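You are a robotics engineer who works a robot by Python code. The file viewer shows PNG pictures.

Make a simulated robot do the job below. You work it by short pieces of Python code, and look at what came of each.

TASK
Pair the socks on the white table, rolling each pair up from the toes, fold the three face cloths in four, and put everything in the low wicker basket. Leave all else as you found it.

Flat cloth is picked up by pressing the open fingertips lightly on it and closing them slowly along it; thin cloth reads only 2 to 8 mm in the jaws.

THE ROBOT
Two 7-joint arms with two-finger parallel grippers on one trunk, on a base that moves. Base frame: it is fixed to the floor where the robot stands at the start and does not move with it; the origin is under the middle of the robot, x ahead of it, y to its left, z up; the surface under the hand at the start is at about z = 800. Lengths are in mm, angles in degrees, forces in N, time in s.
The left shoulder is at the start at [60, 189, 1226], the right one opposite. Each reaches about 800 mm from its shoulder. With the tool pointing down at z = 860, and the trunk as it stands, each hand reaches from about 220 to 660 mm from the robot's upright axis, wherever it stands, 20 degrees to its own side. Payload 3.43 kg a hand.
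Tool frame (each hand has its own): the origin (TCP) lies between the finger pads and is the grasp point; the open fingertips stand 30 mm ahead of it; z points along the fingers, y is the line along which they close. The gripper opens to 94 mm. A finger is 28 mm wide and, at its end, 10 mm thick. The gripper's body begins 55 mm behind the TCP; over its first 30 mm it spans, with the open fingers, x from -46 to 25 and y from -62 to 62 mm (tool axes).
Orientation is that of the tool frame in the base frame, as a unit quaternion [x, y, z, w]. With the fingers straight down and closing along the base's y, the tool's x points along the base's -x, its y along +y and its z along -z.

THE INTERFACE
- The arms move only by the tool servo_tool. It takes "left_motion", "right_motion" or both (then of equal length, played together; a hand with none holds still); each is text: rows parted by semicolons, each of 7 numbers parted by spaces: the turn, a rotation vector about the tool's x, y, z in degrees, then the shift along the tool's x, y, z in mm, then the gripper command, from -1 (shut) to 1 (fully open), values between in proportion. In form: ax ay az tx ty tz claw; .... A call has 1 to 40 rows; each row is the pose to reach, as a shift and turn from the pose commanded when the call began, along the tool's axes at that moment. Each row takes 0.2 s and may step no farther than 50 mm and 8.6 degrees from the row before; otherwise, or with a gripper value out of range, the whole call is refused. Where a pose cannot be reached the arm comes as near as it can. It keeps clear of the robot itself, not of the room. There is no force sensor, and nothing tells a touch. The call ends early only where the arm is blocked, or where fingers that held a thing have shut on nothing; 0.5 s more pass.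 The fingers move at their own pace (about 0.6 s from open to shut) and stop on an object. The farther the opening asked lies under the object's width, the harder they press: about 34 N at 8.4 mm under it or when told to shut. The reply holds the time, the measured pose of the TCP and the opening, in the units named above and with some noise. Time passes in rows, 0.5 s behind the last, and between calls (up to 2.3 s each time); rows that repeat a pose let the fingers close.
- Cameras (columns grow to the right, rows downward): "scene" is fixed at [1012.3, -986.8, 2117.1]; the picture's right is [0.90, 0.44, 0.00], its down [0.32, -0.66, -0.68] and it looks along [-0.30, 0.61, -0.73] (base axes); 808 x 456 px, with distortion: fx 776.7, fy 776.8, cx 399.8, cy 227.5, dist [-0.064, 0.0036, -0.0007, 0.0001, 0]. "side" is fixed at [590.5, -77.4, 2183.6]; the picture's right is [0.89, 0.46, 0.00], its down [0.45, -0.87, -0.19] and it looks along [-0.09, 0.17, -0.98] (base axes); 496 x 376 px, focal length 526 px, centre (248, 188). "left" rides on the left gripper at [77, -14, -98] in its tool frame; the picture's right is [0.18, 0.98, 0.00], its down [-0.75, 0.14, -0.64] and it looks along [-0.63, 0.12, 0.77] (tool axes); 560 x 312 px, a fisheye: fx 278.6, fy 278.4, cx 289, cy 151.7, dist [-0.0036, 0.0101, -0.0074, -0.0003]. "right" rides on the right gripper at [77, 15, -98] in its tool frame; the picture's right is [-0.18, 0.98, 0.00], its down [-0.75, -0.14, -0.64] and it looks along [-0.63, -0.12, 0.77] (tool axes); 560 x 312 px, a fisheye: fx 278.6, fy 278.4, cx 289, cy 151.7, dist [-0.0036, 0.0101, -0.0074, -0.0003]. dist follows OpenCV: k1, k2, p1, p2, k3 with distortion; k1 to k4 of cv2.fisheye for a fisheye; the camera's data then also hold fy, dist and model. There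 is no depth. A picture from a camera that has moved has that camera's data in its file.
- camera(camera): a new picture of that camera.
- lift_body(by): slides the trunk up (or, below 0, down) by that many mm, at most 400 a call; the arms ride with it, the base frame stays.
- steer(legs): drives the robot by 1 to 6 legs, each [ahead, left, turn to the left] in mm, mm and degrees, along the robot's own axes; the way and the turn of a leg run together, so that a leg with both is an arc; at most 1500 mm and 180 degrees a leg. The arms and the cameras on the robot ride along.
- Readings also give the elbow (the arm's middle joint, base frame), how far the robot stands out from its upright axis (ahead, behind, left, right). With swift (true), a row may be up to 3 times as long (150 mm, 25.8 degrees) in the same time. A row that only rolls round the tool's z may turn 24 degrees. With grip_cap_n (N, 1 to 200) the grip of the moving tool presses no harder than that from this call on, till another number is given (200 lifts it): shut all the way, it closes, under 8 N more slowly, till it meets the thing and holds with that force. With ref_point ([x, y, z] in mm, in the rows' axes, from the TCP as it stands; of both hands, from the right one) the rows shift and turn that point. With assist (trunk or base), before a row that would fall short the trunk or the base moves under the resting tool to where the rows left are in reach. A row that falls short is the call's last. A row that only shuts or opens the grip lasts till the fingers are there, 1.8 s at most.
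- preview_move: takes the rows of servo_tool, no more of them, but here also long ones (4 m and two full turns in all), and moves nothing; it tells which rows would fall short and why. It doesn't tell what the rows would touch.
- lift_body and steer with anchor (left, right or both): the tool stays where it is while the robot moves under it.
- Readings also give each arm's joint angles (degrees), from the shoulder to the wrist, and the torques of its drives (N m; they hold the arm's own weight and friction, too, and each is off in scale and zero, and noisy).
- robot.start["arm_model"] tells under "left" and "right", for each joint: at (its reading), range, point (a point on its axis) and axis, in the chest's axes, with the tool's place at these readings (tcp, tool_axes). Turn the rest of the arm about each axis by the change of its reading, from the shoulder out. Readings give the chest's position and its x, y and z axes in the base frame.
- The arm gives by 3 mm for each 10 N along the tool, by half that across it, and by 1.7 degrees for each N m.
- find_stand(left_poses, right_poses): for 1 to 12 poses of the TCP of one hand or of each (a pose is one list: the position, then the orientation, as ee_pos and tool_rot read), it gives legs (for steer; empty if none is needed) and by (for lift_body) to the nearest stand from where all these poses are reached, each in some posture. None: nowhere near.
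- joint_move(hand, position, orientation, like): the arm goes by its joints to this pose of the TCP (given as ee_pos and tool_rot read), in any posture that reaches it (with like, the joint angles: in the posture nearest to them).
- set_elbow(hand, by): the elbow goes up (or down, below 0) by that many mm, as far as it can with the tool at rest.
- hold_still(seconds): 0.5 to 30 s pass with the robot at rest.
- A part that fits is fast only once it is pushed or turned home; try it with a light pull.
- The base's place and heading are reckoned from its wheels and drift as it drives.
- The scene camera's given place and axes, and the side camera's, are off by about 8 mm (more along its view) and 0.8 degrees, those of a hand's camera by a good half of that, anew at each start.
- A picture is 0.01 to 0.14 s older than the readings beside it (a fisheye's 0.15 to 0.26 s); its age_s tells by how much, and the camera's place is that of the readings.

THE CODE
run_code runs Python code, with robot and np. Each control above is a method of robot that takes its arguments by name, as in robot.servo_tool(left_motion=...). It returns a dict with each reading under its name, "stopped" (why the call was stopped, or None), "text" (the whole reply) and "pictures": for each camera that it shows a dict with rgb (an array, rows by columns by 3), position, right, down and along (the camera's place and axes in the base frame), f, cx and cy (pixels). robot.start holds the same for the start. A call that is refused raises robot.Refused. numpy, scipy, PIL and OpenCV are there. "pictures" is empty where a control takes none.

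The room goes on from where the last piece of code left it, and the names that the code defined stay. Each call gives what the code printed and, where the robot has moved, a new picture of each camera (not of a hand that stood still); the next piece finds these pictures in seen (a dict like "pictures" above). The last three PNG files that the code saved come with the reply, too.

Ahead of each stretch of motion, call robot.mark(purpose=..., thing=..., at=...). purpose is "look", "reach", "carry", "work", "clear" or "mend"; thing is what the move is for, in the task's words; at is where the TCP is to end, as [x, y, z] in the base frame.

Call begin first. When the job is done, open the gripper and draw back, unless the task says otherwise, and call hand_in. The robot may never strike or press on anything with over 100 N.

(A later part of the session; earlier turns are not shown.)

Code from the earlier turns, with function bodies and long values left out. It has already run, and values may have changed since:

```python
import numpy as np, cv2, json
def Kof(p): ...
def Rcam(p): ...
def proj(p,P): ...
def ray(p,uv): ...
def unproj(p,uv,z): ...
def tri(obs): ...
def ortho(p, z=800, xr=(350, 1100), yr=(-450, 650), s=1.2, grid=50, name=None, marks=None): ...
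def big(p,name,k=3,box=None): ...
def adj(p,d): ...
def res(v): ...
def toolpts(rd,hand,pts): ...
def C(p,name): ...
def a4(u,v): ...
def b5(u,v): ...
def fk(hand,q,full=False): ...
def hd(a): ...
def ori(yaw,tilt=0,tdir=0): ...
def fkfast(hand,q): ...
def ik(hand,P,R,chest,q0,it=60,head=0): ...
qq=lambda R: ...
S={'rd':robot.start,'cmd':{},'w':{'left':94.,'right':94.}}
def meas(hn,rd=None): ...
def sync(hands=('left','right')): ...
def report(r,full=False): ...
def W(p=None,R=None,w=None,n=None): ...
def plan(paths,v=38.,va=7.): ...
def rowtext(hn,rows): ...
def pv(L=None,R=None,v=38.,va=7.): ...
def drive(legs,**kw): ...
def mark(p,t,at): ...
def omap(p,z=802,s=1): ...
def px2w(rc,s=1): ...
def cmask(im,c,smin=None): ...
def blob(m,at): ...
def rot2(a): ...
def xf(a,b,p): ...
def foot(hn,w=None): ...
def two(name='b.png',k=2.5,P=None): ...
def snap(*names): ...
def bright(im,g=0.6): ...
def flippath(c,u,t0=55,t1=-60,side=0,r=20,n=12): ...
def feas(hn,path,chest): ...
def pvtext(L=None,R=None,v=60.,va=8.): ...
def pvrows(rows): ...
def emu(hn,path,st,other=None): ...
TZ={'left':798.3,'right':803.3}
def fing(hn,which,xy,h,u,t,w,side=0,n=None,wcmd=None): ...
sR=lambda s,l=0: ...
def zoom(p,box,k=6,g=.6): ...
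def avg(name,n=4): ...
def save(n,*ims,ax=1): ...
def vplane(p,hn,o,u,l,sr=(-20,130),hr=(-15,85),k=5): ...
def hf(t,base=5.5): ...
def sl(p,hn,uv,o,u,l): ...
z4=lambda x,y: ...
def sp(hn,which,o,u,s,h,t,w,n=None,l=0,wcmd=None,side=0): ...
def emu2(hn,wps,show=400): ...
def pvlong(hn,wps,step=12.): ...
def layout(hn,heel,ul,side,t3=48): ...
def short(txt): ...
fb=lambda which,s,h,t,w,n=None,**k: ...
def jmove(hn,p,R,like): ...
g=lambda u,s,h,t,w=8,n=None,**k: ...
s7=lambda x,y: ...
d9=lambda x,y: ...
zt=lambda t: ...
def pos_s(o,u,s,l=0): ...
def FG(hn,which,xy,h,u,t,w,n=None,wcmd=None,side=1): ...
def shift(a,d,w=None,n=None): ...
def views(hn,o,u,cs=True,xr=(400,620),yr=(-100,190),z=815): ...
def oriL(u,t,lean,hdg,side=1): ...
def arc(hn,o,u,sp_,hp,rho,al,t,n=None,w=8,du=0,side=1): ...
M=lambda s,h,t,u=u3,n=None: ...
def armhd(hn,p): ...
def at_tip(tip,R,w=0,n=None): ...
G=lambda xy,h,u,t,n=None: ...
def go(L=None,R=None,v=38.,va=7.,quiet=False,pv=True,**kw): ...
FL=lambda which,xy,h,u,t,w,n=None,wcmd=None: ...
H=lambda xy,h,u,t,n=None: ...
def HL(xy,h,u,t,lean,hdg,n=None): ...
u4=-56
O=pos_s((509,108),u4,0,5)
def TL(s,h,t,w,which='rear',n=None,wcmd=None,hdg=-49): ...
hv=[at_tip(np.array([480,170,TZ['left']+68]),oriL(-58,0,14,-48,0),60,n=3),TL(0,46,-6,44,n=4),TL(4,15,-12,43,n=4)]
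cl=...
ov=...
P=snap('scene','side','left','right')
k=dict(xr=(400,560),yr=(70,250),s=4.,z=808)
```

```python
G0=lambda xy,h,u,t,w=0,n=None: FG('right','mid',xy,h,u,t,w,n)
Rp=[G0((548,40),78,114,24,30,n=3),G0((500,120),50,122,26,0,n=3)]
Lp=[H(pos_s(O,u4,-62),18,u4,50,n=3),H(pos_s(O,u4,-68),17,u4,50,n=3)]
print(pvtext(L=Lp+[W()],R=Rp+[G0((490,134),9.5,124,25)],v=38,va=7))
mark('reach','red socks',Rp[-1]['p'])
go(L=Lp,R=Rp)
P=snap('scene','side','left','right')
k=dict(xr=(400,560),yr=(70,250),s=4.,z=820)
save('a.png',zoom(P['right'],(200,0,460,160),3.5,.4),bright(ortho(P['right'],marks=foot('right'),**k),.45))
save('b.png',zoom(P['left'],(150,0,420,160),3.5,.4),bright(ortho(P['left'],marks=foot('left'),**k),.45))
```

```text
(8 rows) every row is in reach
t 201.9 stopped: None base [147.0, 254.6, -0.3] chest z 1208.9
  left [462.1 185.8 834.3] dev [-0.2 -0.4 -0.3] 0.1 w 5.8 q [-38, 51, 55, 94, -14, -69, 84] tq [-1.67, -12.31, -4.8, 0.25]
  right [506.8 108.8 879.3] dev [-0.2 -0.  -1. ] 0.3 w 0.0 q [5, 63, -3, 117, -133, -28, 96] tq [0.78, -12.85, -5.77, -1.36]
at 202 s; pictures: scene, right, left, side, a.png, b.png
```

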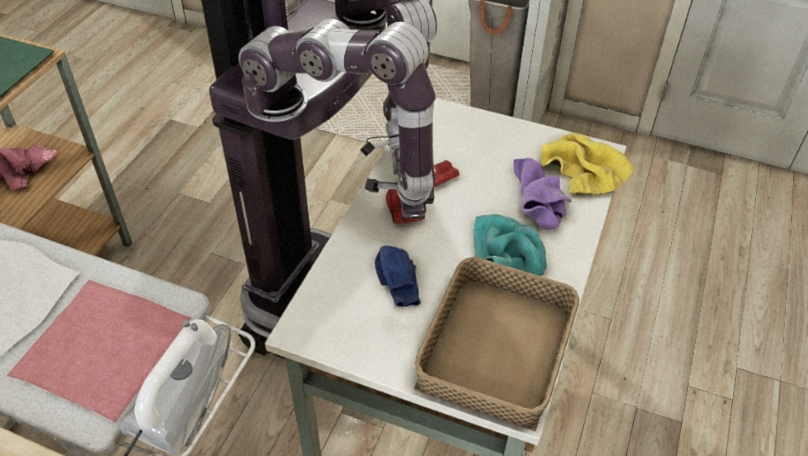

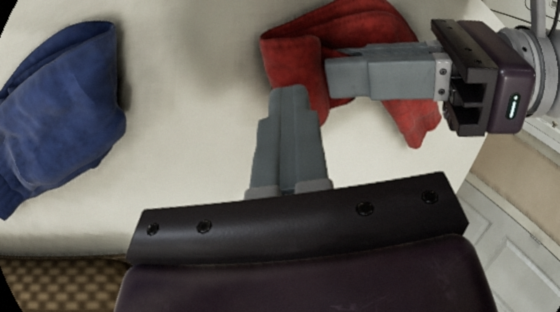

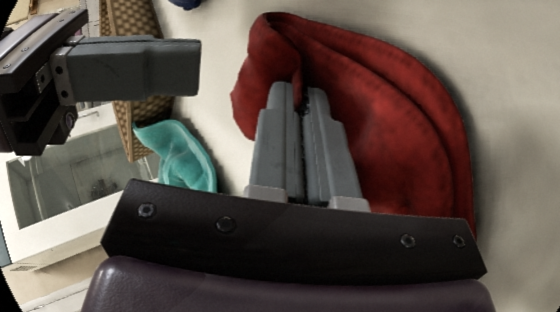

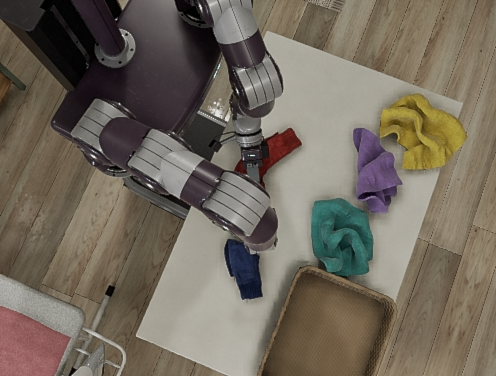

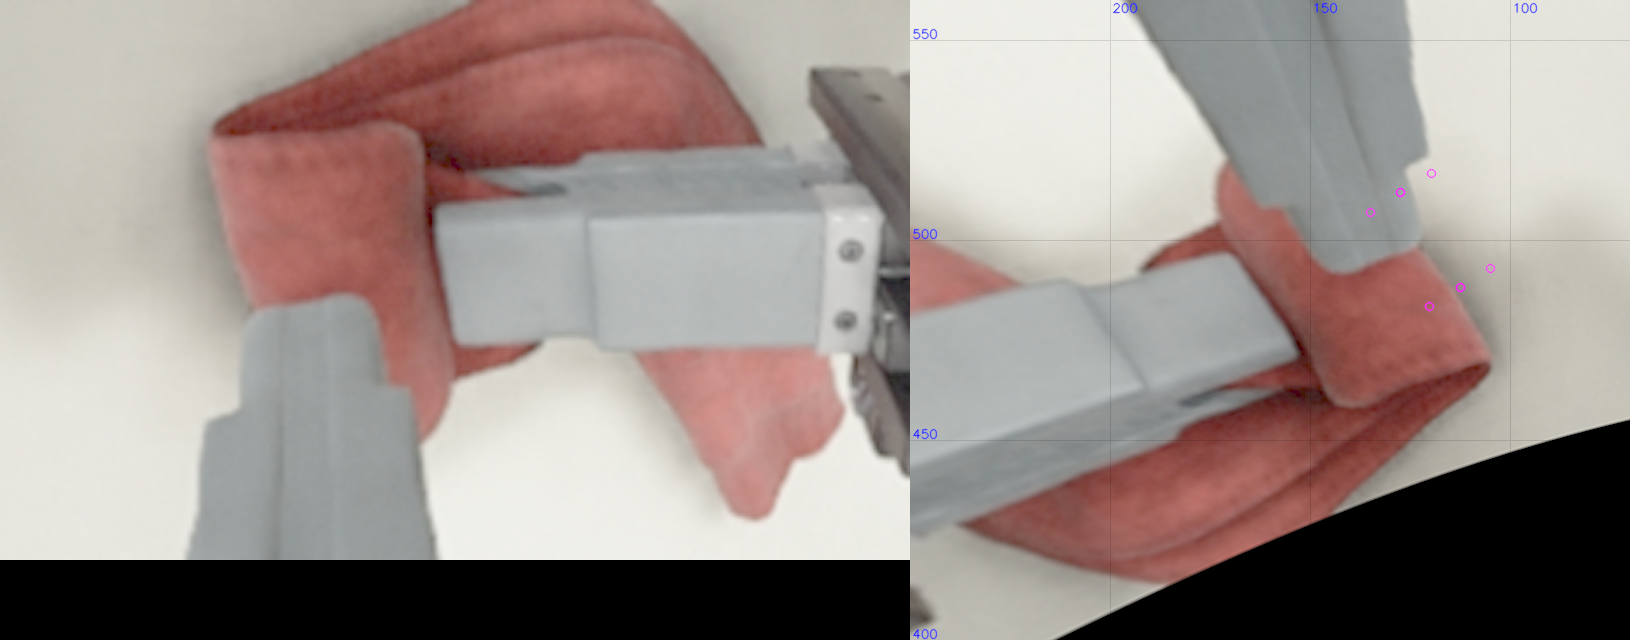

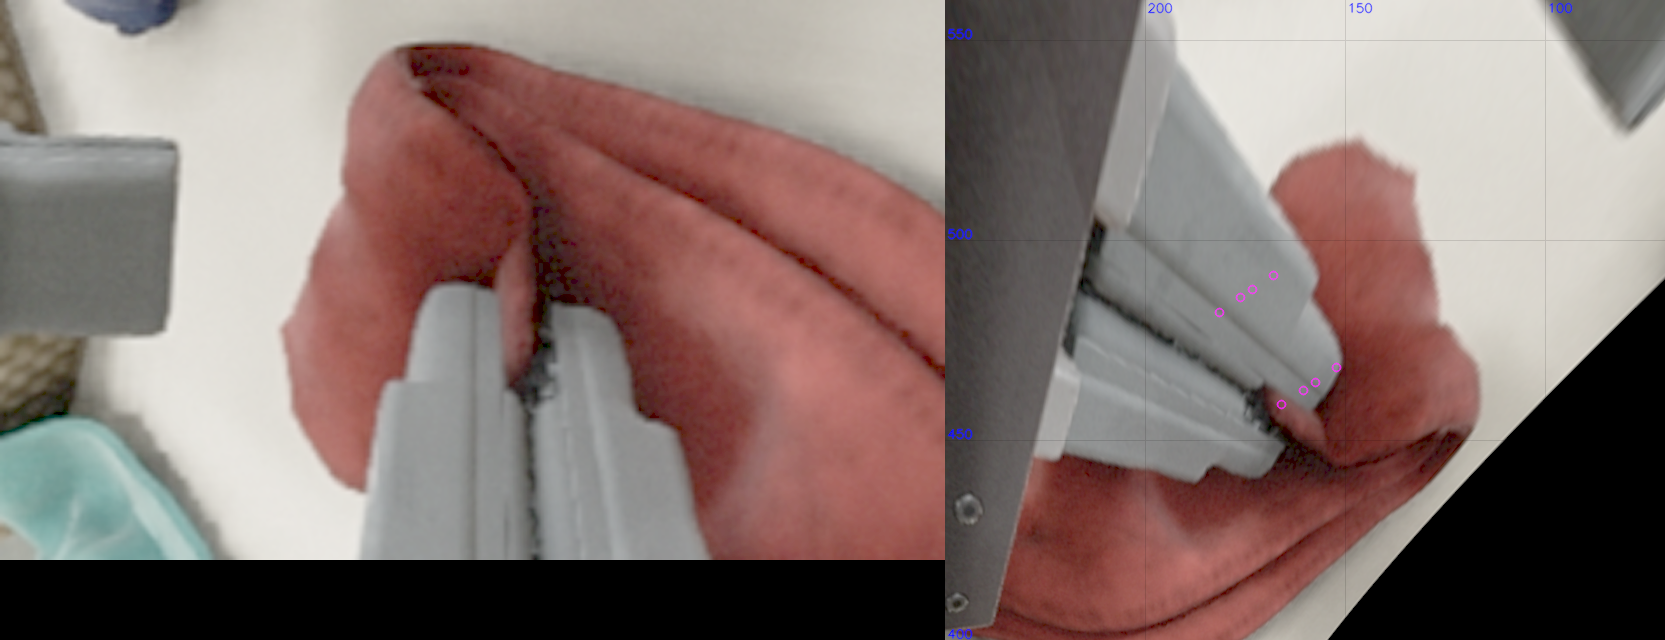

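```python
pr=[G0((492,126),24,124,25,0,n=2),G0((489,130),10,124,25,0,n=3)]
mark('work','red socks',pr[-1]['p'])
go(R=pr)
p,R=S['cmd']['left']; rt=p+R.apply([0,3,30]); hh=rt[2]-TZ['left']
rel=[FL('rear',rt[:2],hh,u4,50,24,n=2),
     FL('rear',pos_s(rt[:2],u4,-26),hh+8,u4,50,32,n=3),
     FL('rear',pos_s(rt[:2],u4,-48),hh+26,u4-4,44,46,n=3),
     FL('mid',(465,268),60,-92,14,88,n=5)]
print(pvtext(L=rel,v=38,va=7))
mark('reach','cuffs of the red socks',rel[-1]['p'])
go(L=rel)
P=snap('scene','side','left','right')
k=dict(xr=(390,560),yr=(90,400),s=3.2,z=804)
save('a.png',zoom(P['right'],(200,0,500,170),3.3,.4),zoom(P['left'],(60,0,460,170),2.4,.4))
save('b.png',bright(ortho(P['left'],marks=foot('left'),**k),.45),zoom(P['scene'],(370,130,490,250),5,.5))
```

```text
t 203.2 stopped: None base [147.0, 254.6, -0.3] chest z 1208.9
  left [462.1 186.  834.4] dev [-0.2 -0.2 -0.2] 0.1 w 5.8 q [-38, 51, 55, 94, -14, -69, 84] tq [-1.35, -11.98, -4.37, 0.55]
  right [496.2 119.7 839.9] dev [ 0.1  0.2 -0.6] 0.3 w 0.0 q [3, 68, 0, 114, -125, -24, 87] tq [0.47, -13.04, -5.26, -0.01]
(15 rows) every row is in reach
t 207.2 stopped: None base [147.0, 254.7, -0.3] chest z 1208.9
  left [465.7 274.8 886.4] dev [ 0.4 -0.5 -1. ] 0.3 w 87.6 q [-25, 40, 29, 114, -59, -15, 82] tq [-1.33, -12.81, -5.52, -0.95]
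  right [496.3 119.8 840.1] dev [ 0.2  0.3 -0.4] 0.3 w 0.0 q [3, 68, 0, 114, -124, -24, 87] tq [0.66, -13.17, -5.3, -0.55]
at 207 s; pictures: scene, right, left, side, a.png, b.png
```

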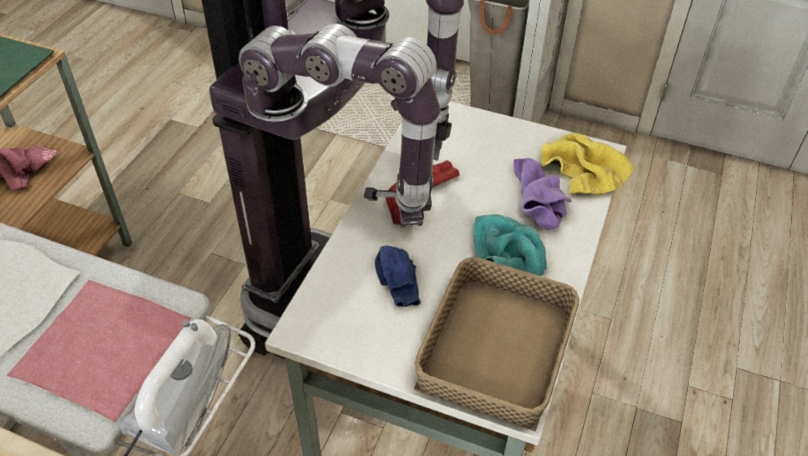

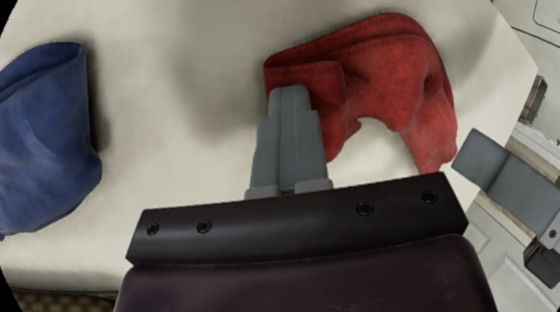

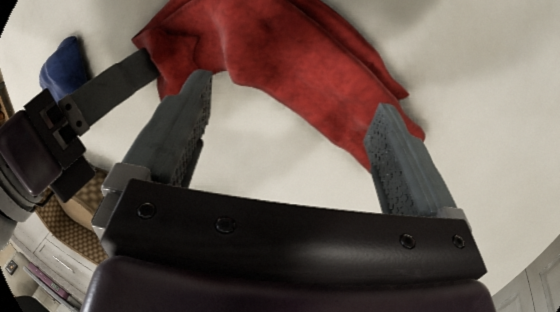

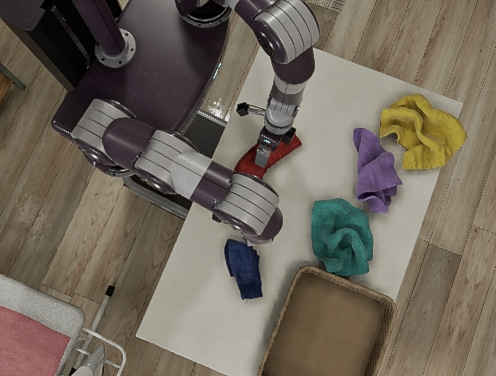

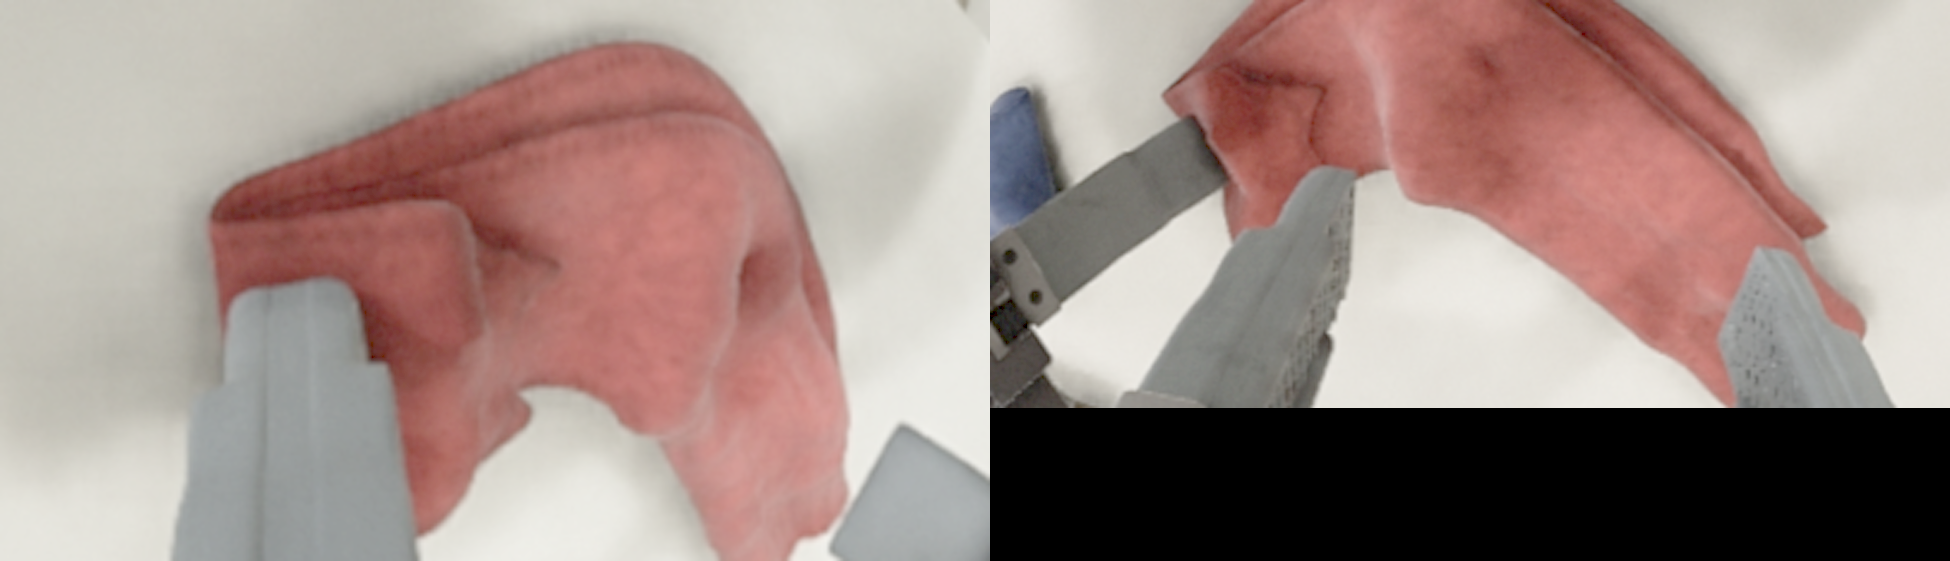

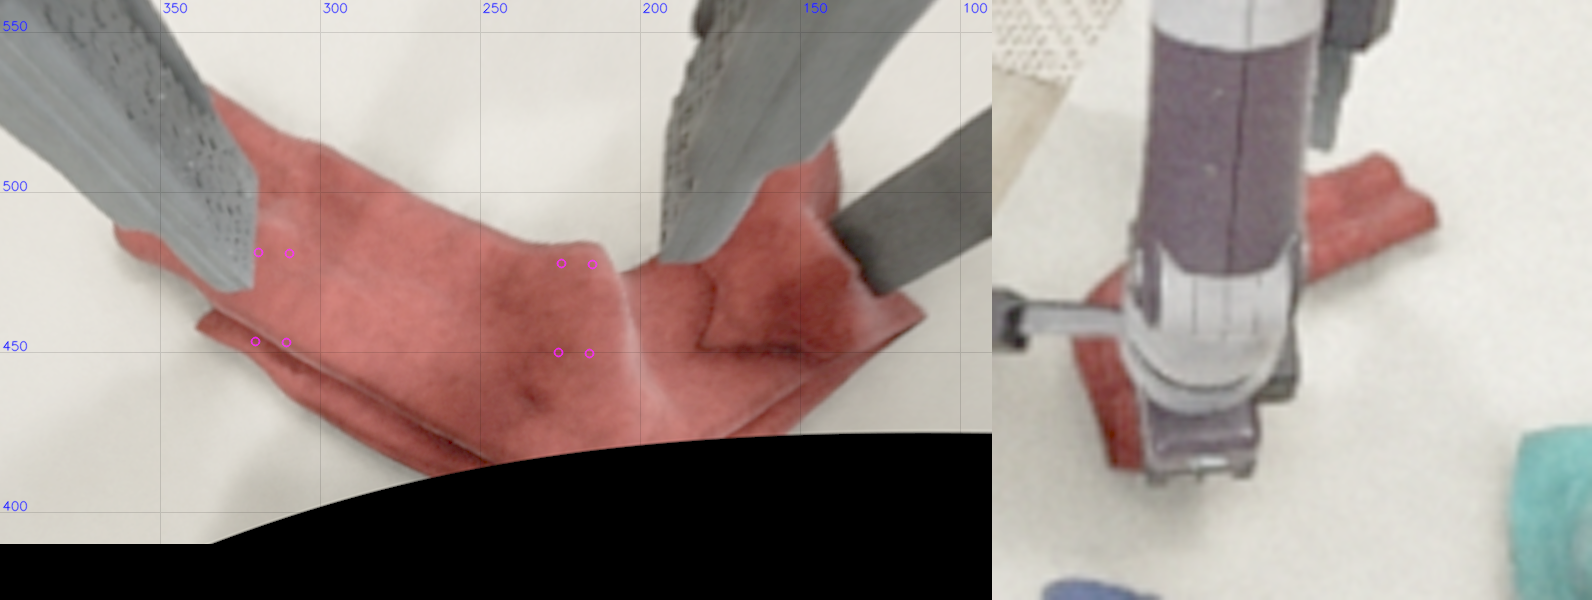

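```python
cg=(468,291.5); uc=-115
pre=[at_tip(np.array([478,312,TZ['left']+42]),oriL(-108,0,9,-28,0),82,n=4),
     FL('front',cg,20,uc,1,79,n=3),FL('front',cg,2.8,uc,2.5,79,n=3)]
cl=[FL('front',cg,2.2,uc,2.5,60,n=2),FL('front',cg,1.2,uc,3,36,n=3),FL('front',cg,0.2,uc,3,12,n=3),FL('front',cg,0.6,uc,3,8,n=2,wcmd=0)]
lf=[FL('mid',(469,293),14,uc,1,8,n=2,wcmd=0)]
Rp=[G0((489,130),6,124,25,0)]
print(pvtext(L=pre+cl+lf,R=Rp,v=38,va=7))
mark('reach','cuffs of the red socks',pre[-1]['p'])
go(L=pre+cl+lf,R=Rp)
P=snap('scene','side','left','right')
save('a.png',zoom(P['right'],(200,0,500,170),3.3,.4),zoom(P['left'],(100,0,400,170),3.2,.4))
```

```text
(22 rows) every row is in reach
t 212.1 stopped: None base [147.0, 254.6, -0.3] chest z 1208.8
  left [468.8 292.5 842. ] dev [-0.4 -1.  -0.3] 0.1 w 7.8 q [-30, 43, 37, 101, -37, -2, 42] tq [-1.42, -12.96, -6.13, -0.25]
  right [496.  120.1 837.2] dev [-0.1  0.6  0.7] 0.4 w 0.0 q [3, 68, 0, 113, -124, -24, 87] tq [0.12, -11.6, -4.75, -0.43]
at 212 s; pictures: scene, left, side, a.png
```

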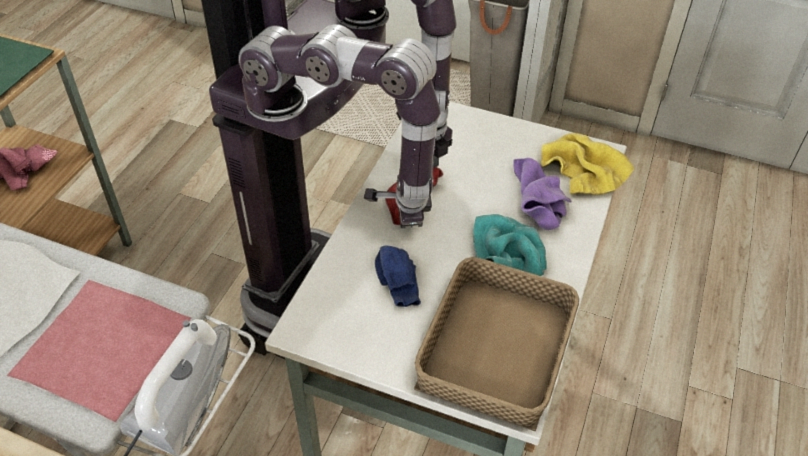

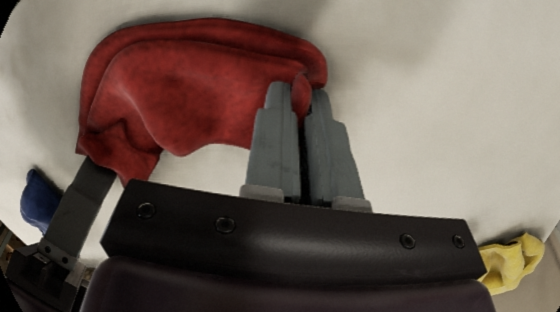

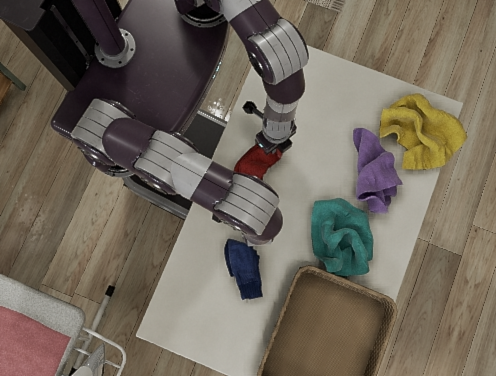

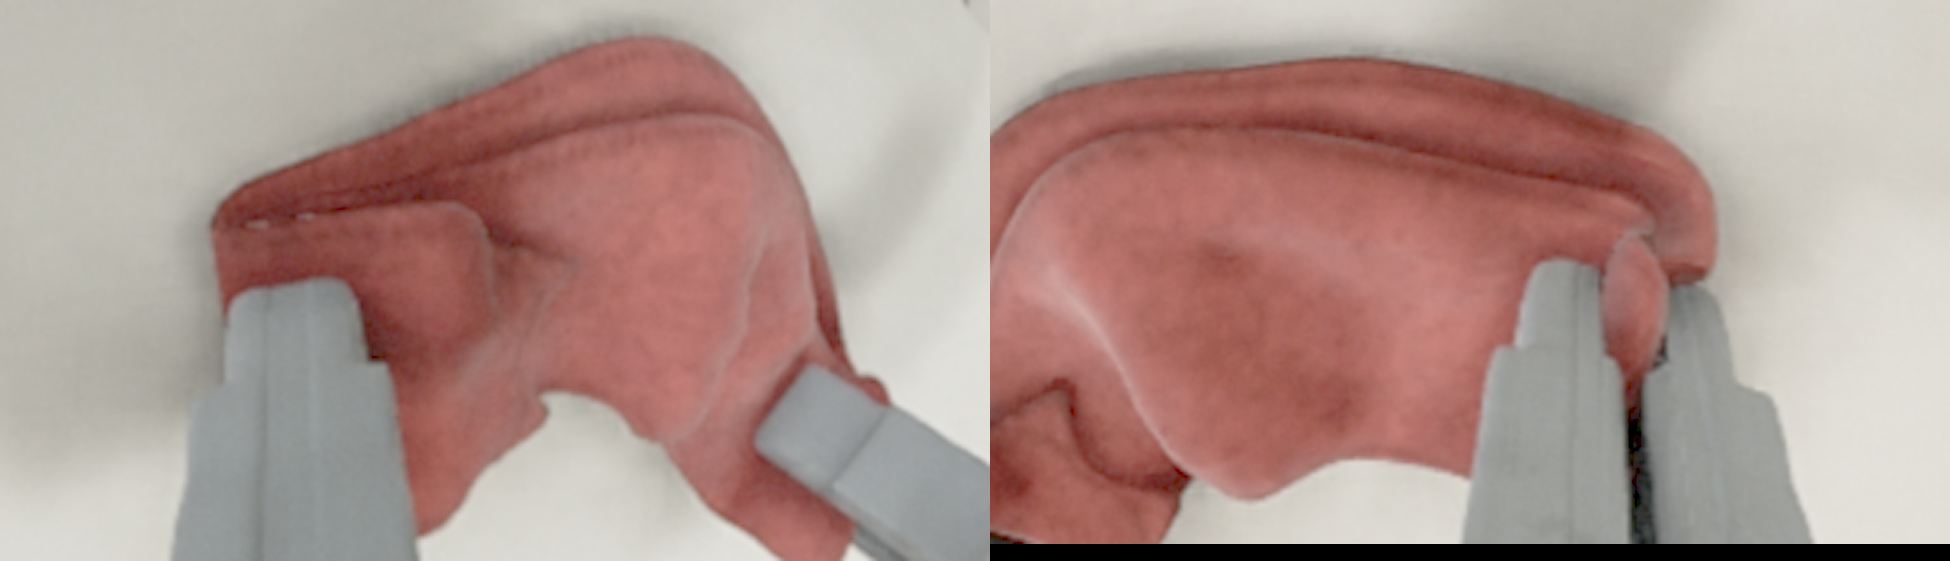

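```python
Lp=[H((467,272),46,-108,0,n=3)]
Rp=[G0((495,121),30,124,25,0,n=3)]
mark('work','red socks',Lp[-1]['p'])
go(L=Lp,R=Rp)
P=snap('scene','side','left','right')
save('a.png',zoom(P['right'],(200,0,500,170),3.3,.4),zoom(P['left'],(60,0,360,170),3.2,.4))
def OR(xy,h,yaw,t,hdg,w,n=None): return at_tip(np.array([xy[0],xy[1],TZ['right']+h]),ori(yaw,t,hdg),w,n)
Rp=[OR((515,60),70,55,22,100,30),OR((520,-10),90,85,20,50,60),OR((530,-60),90,115,16,0,90)]
Lp=[H((464,240),72,-95,0),H((466,200),84,-78,0),HL((478,162),70,-62,0,-6,-48),HL((492,132),46,-57,0,-14,-50)]
print(pvtext(R=Rp,v=38,va=7)); print(pvtext(L=Lp+[HL((499,120),28,-57,0,-18,-52)],v=38,va=7))
```

```text
t 213.2 stopped: None base [147.0, 254.7, -0.3] chest z 1208.9
  left [467.  270.6 873.9] dev [ 0.  -1.4 -0.4] 0.2 w 7.8 q [-34, 47, 19, 114, -33, 0, 49] tq [-1.0, -12.85, -6.04, -0.36]
  right [502.1 110.9 860.2] dev [ 0.   0.4 -0.3] 0.4 w 0.0 q [4, 65, -2, 116, -130, -25, 92] tq [0.59, -13.18, -5.48, -1.14]
(16 rows) every row is in reach
(11 rows) left hand would fall short: row 9, 10, 11 (row 9: the arm would meet the other arm; short by 5.0 mm and 1.0 degrees; no clear posture reaches the last pose from here; it does with the base -71.0 mm ahead and -71.0 to the left; it does with the tool turned by [-25.0, -16.0, 1.0] degrees about the base axes; with assist the robot looks for a place from which the rows are in reach)
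at 213 s; pictures: scene, right, left, side, a.png
```

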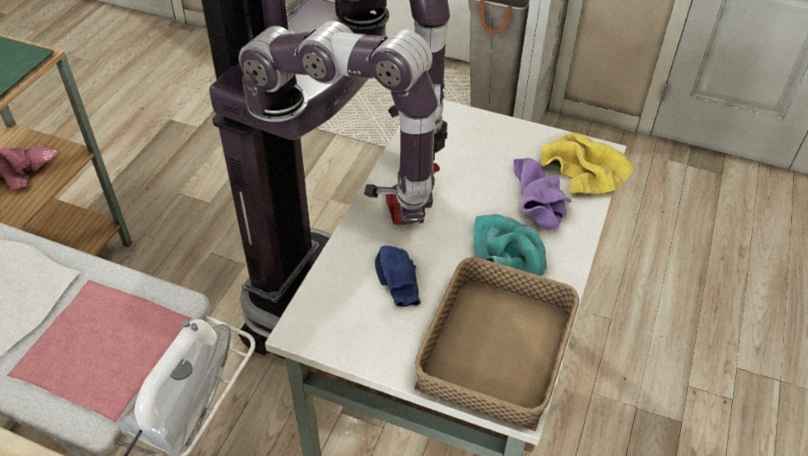

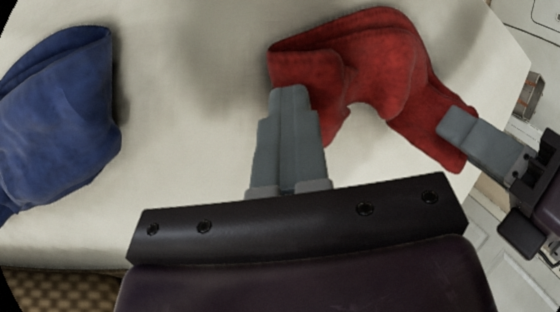

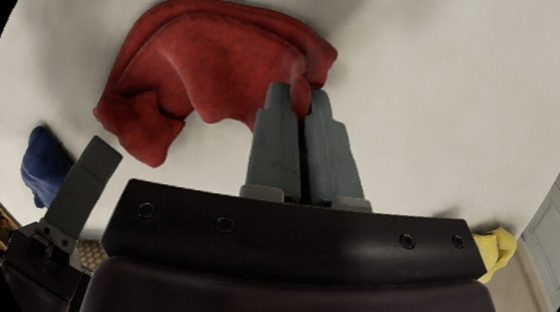

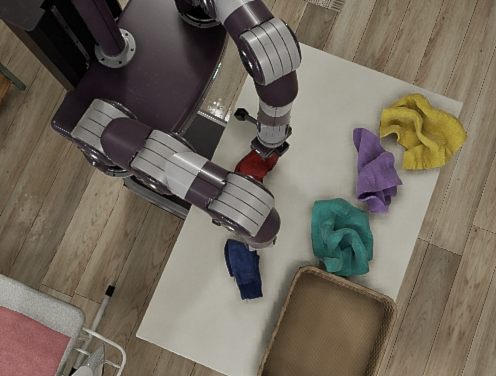

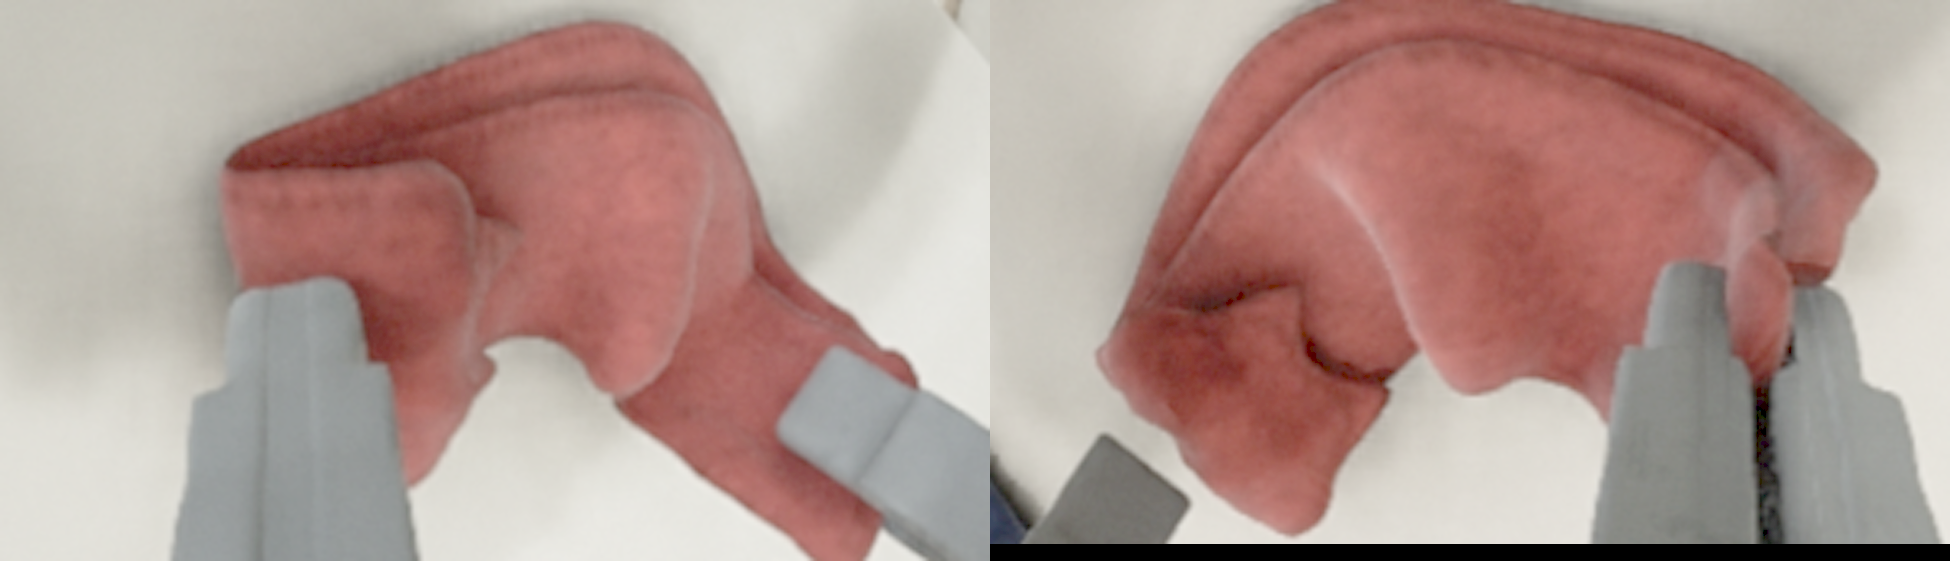

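```python
Lp=[H((464,244),74,-96,0),H((466,206),90,-80,0),HL((478,165),76,-63,0,-6,-48)]
print(pvtext(L=Lp+[HL((492,134),48,-57,0,-14,-50),HL((499,120),28,-57,0,-18,-52)],R=Rp,v=38,va=7))
go(L=Lp,R=Rp)
P=snap('scene','side','left','right')
save('a.png',zoom(P['scene'],(360,140,470,260),7,.45),zoom(P['left'],(160,0,440,170),3.6,.4))
```

```text
(19 rows) every row is in reach
t 217.5 stopped: None base [147.0, 254.7, -0.3] chest z 1209.9
  left [480.  162.3 903.4] dev [-0.1 -0.4 -0.7] 0.1 w 7.8 q [-46, 63, -10, 108, -1, 26, 74] tq [-1.12, -15.87, -6.76, -2.11]
  right [521.1 -60.  921.6] dev [-0.6 -0.  -0.5] 0.4 w 89.9 q [26, 19, 50, 102, -48, -10, -93] tq [0.22, -9.51, -6.88, -1.82]
at 218 s; pictures: scene, right, left, side, a.png
```

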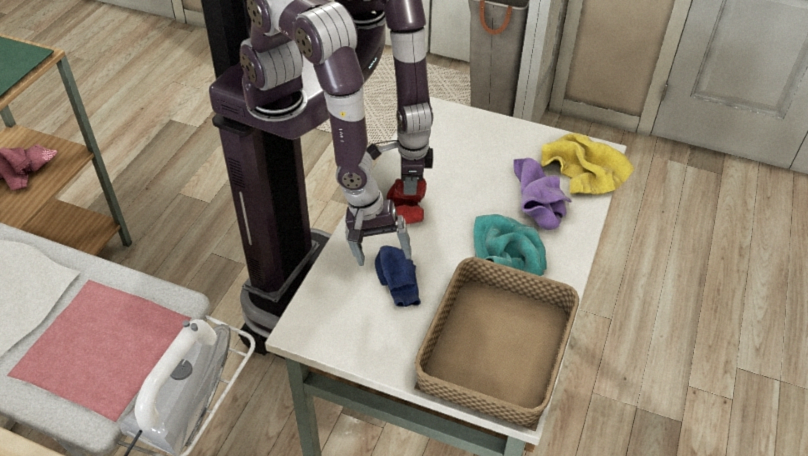

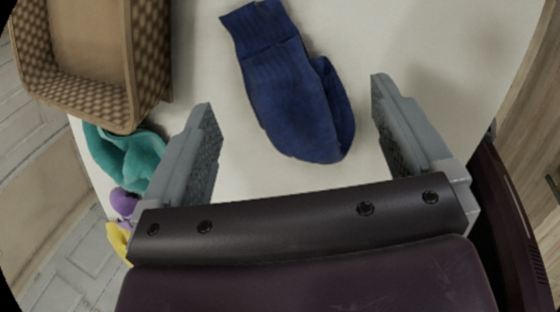

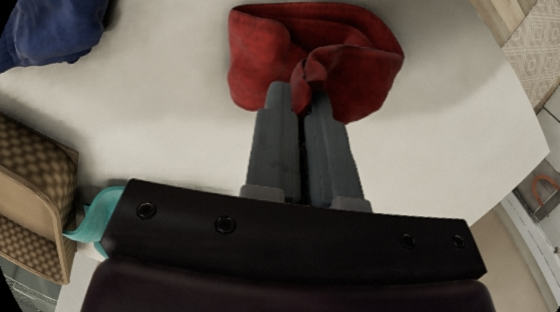

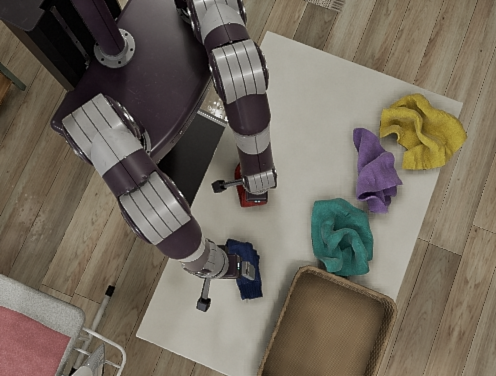

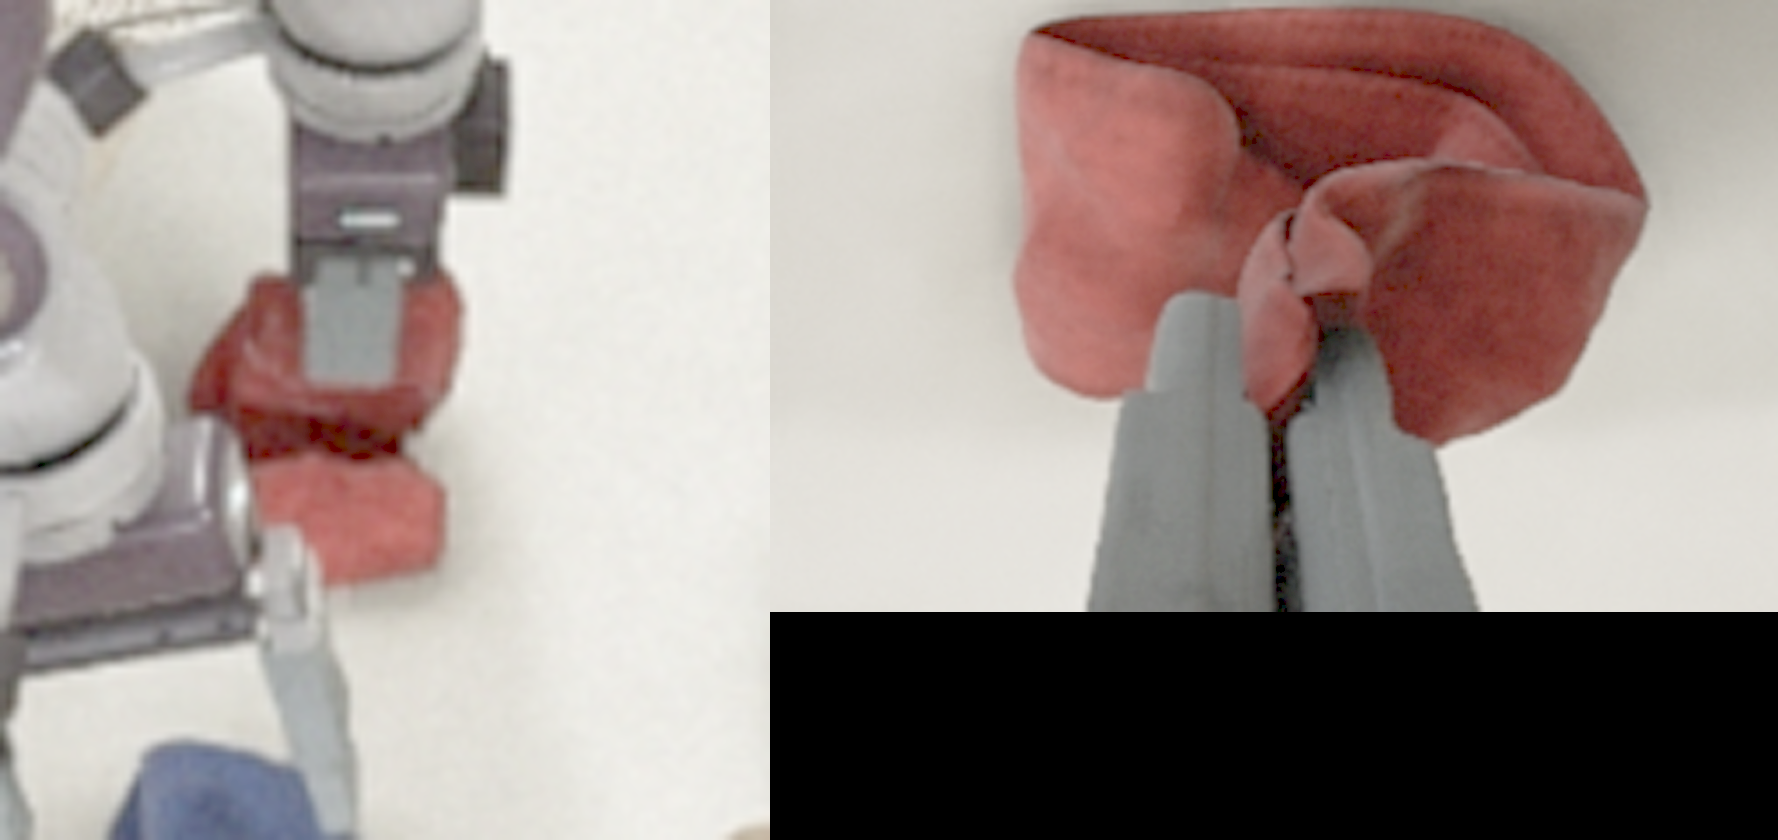

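```python
k=dict(xr=(400,560),yr=(70,260),s=3.6,z=806)
o0=bright(ortho(P['left'],marks=foot('left'),**k),.45)
Lp=[HL((487,140),68,-58,0,-11,-50,n=2),HL((497,121),52,-57,0,-15,-52,n=2)]
go(L=Lp)
P=snap('scene','side','left','right')
save('a.png',zoom(P['scene'],(360,140,470,260),7,.45),zoom(P['left'],(200,0,480,170),3.6,.4))
save('b.png',o0,bright(ortho(P['left'],marks=foot('left'),**k),.45))
```

```text
t 218.7 stopped: None base [147.0, 254.7, -0.3] chest z 1210.1
  left [501.8 114.8 878.8] dev [ 0.  -0.1 -0.5] 0.2 w 7.8 q [-49, 78, -14, 82, -1, 49, 83] tq [-1.17, -18.62, -8.06, -3.37]
  right [521.8 -60.3 921.7] dev [ 0.1 -0.3 -0.4] 0.4 w 89.9 q [26, 19, 50, 102, -48, -10, -93] tq [0.24, -9.92, -6.49, -1.76]
at 219 s; pictures: scene, left, side, a.png, b.png
```

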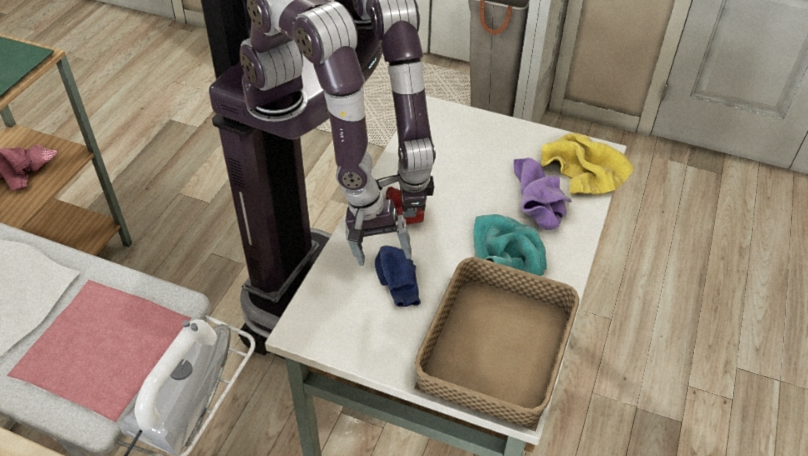

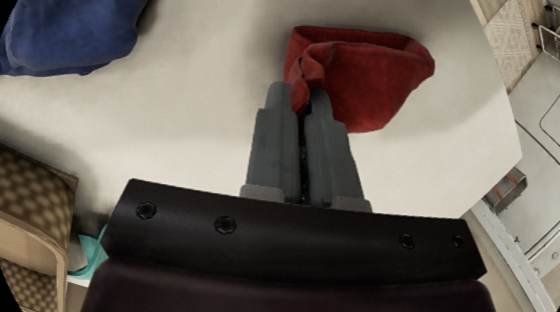

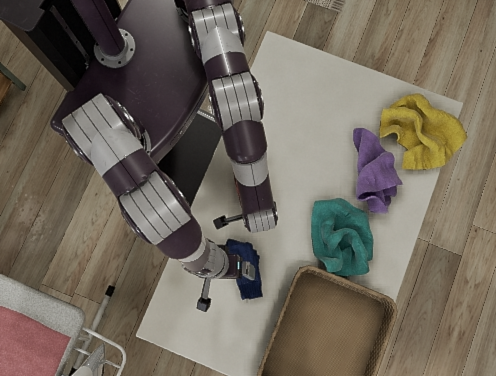

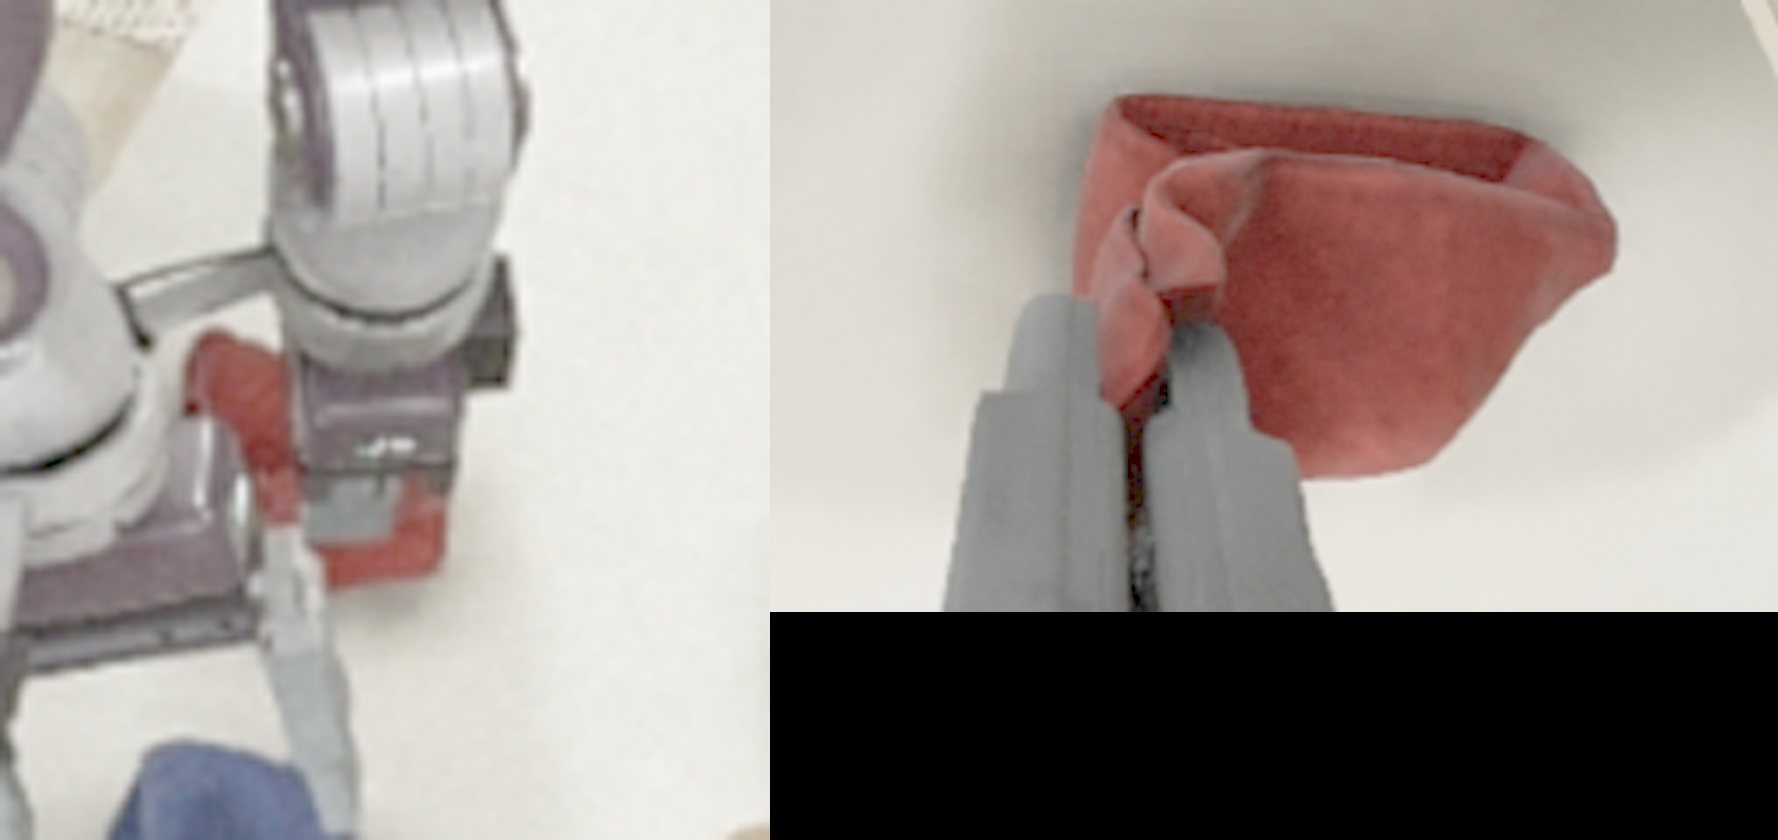

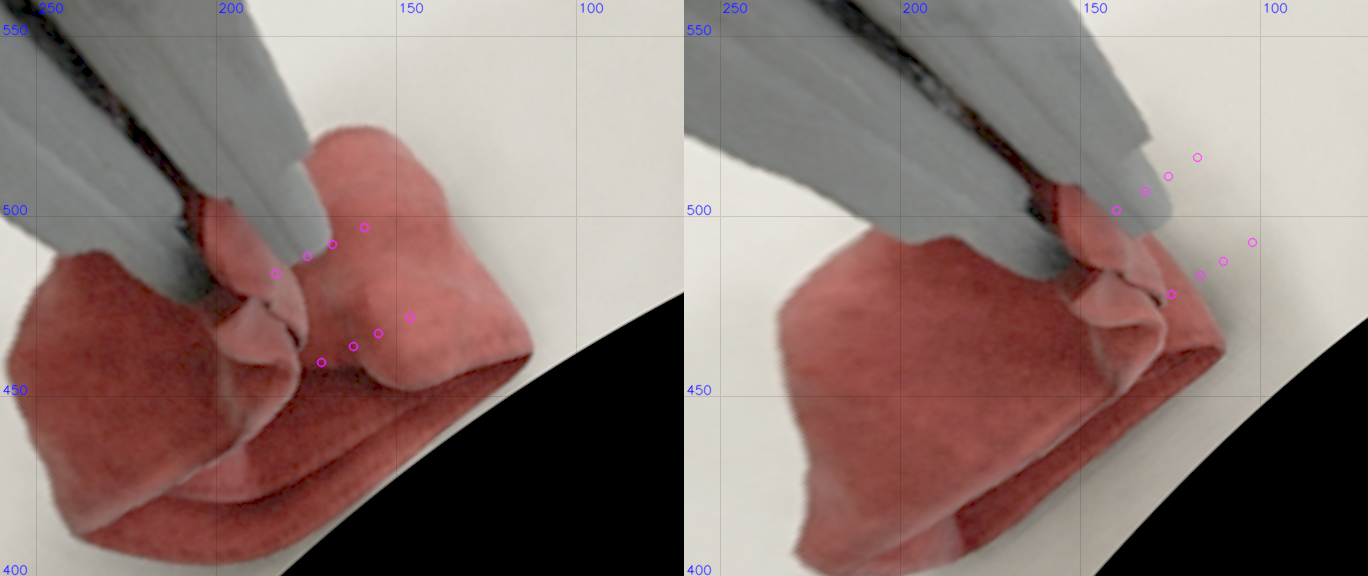

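```python
Lp=[HL((504,108),52,-50,0,-13,-50,n=2),HL((511,97),47,-45,0,-12,-50,n=2)]
go(L=Lp)
P=snap('scene','side','left','right')
save('a.png',zoom(P['scene'],(360,140,470,260),7,.45),zoom(P['left'],(200,0,480,170),3.6,.4))
save('b.png',bright(ortho(P['left'],marks=foot('left'),**k),.45))
```

```text
t 220.4 stopped: None base [147.0, 254.7, -0.3] chest z 1210.1
  left [515.1  92.2 874.5] dev [ 0.1 -0.  -0.1] 0.7 w 7.8 q [-49, 80, -15, 77, 0, 48, 94] tq [-1.94, -19.26, -9.29, -4.55]
  right [521.9 -60.2 921.2] dev [ 0.2 -0.2 -0.9] 0.3 w 89.9 q [26, 20, 50, 102, -48, -10, -93] tq [0.16, -9.19, -5.65, -0.53]
at 221 s; pictures: scene, left, side, a.png, b.png
```

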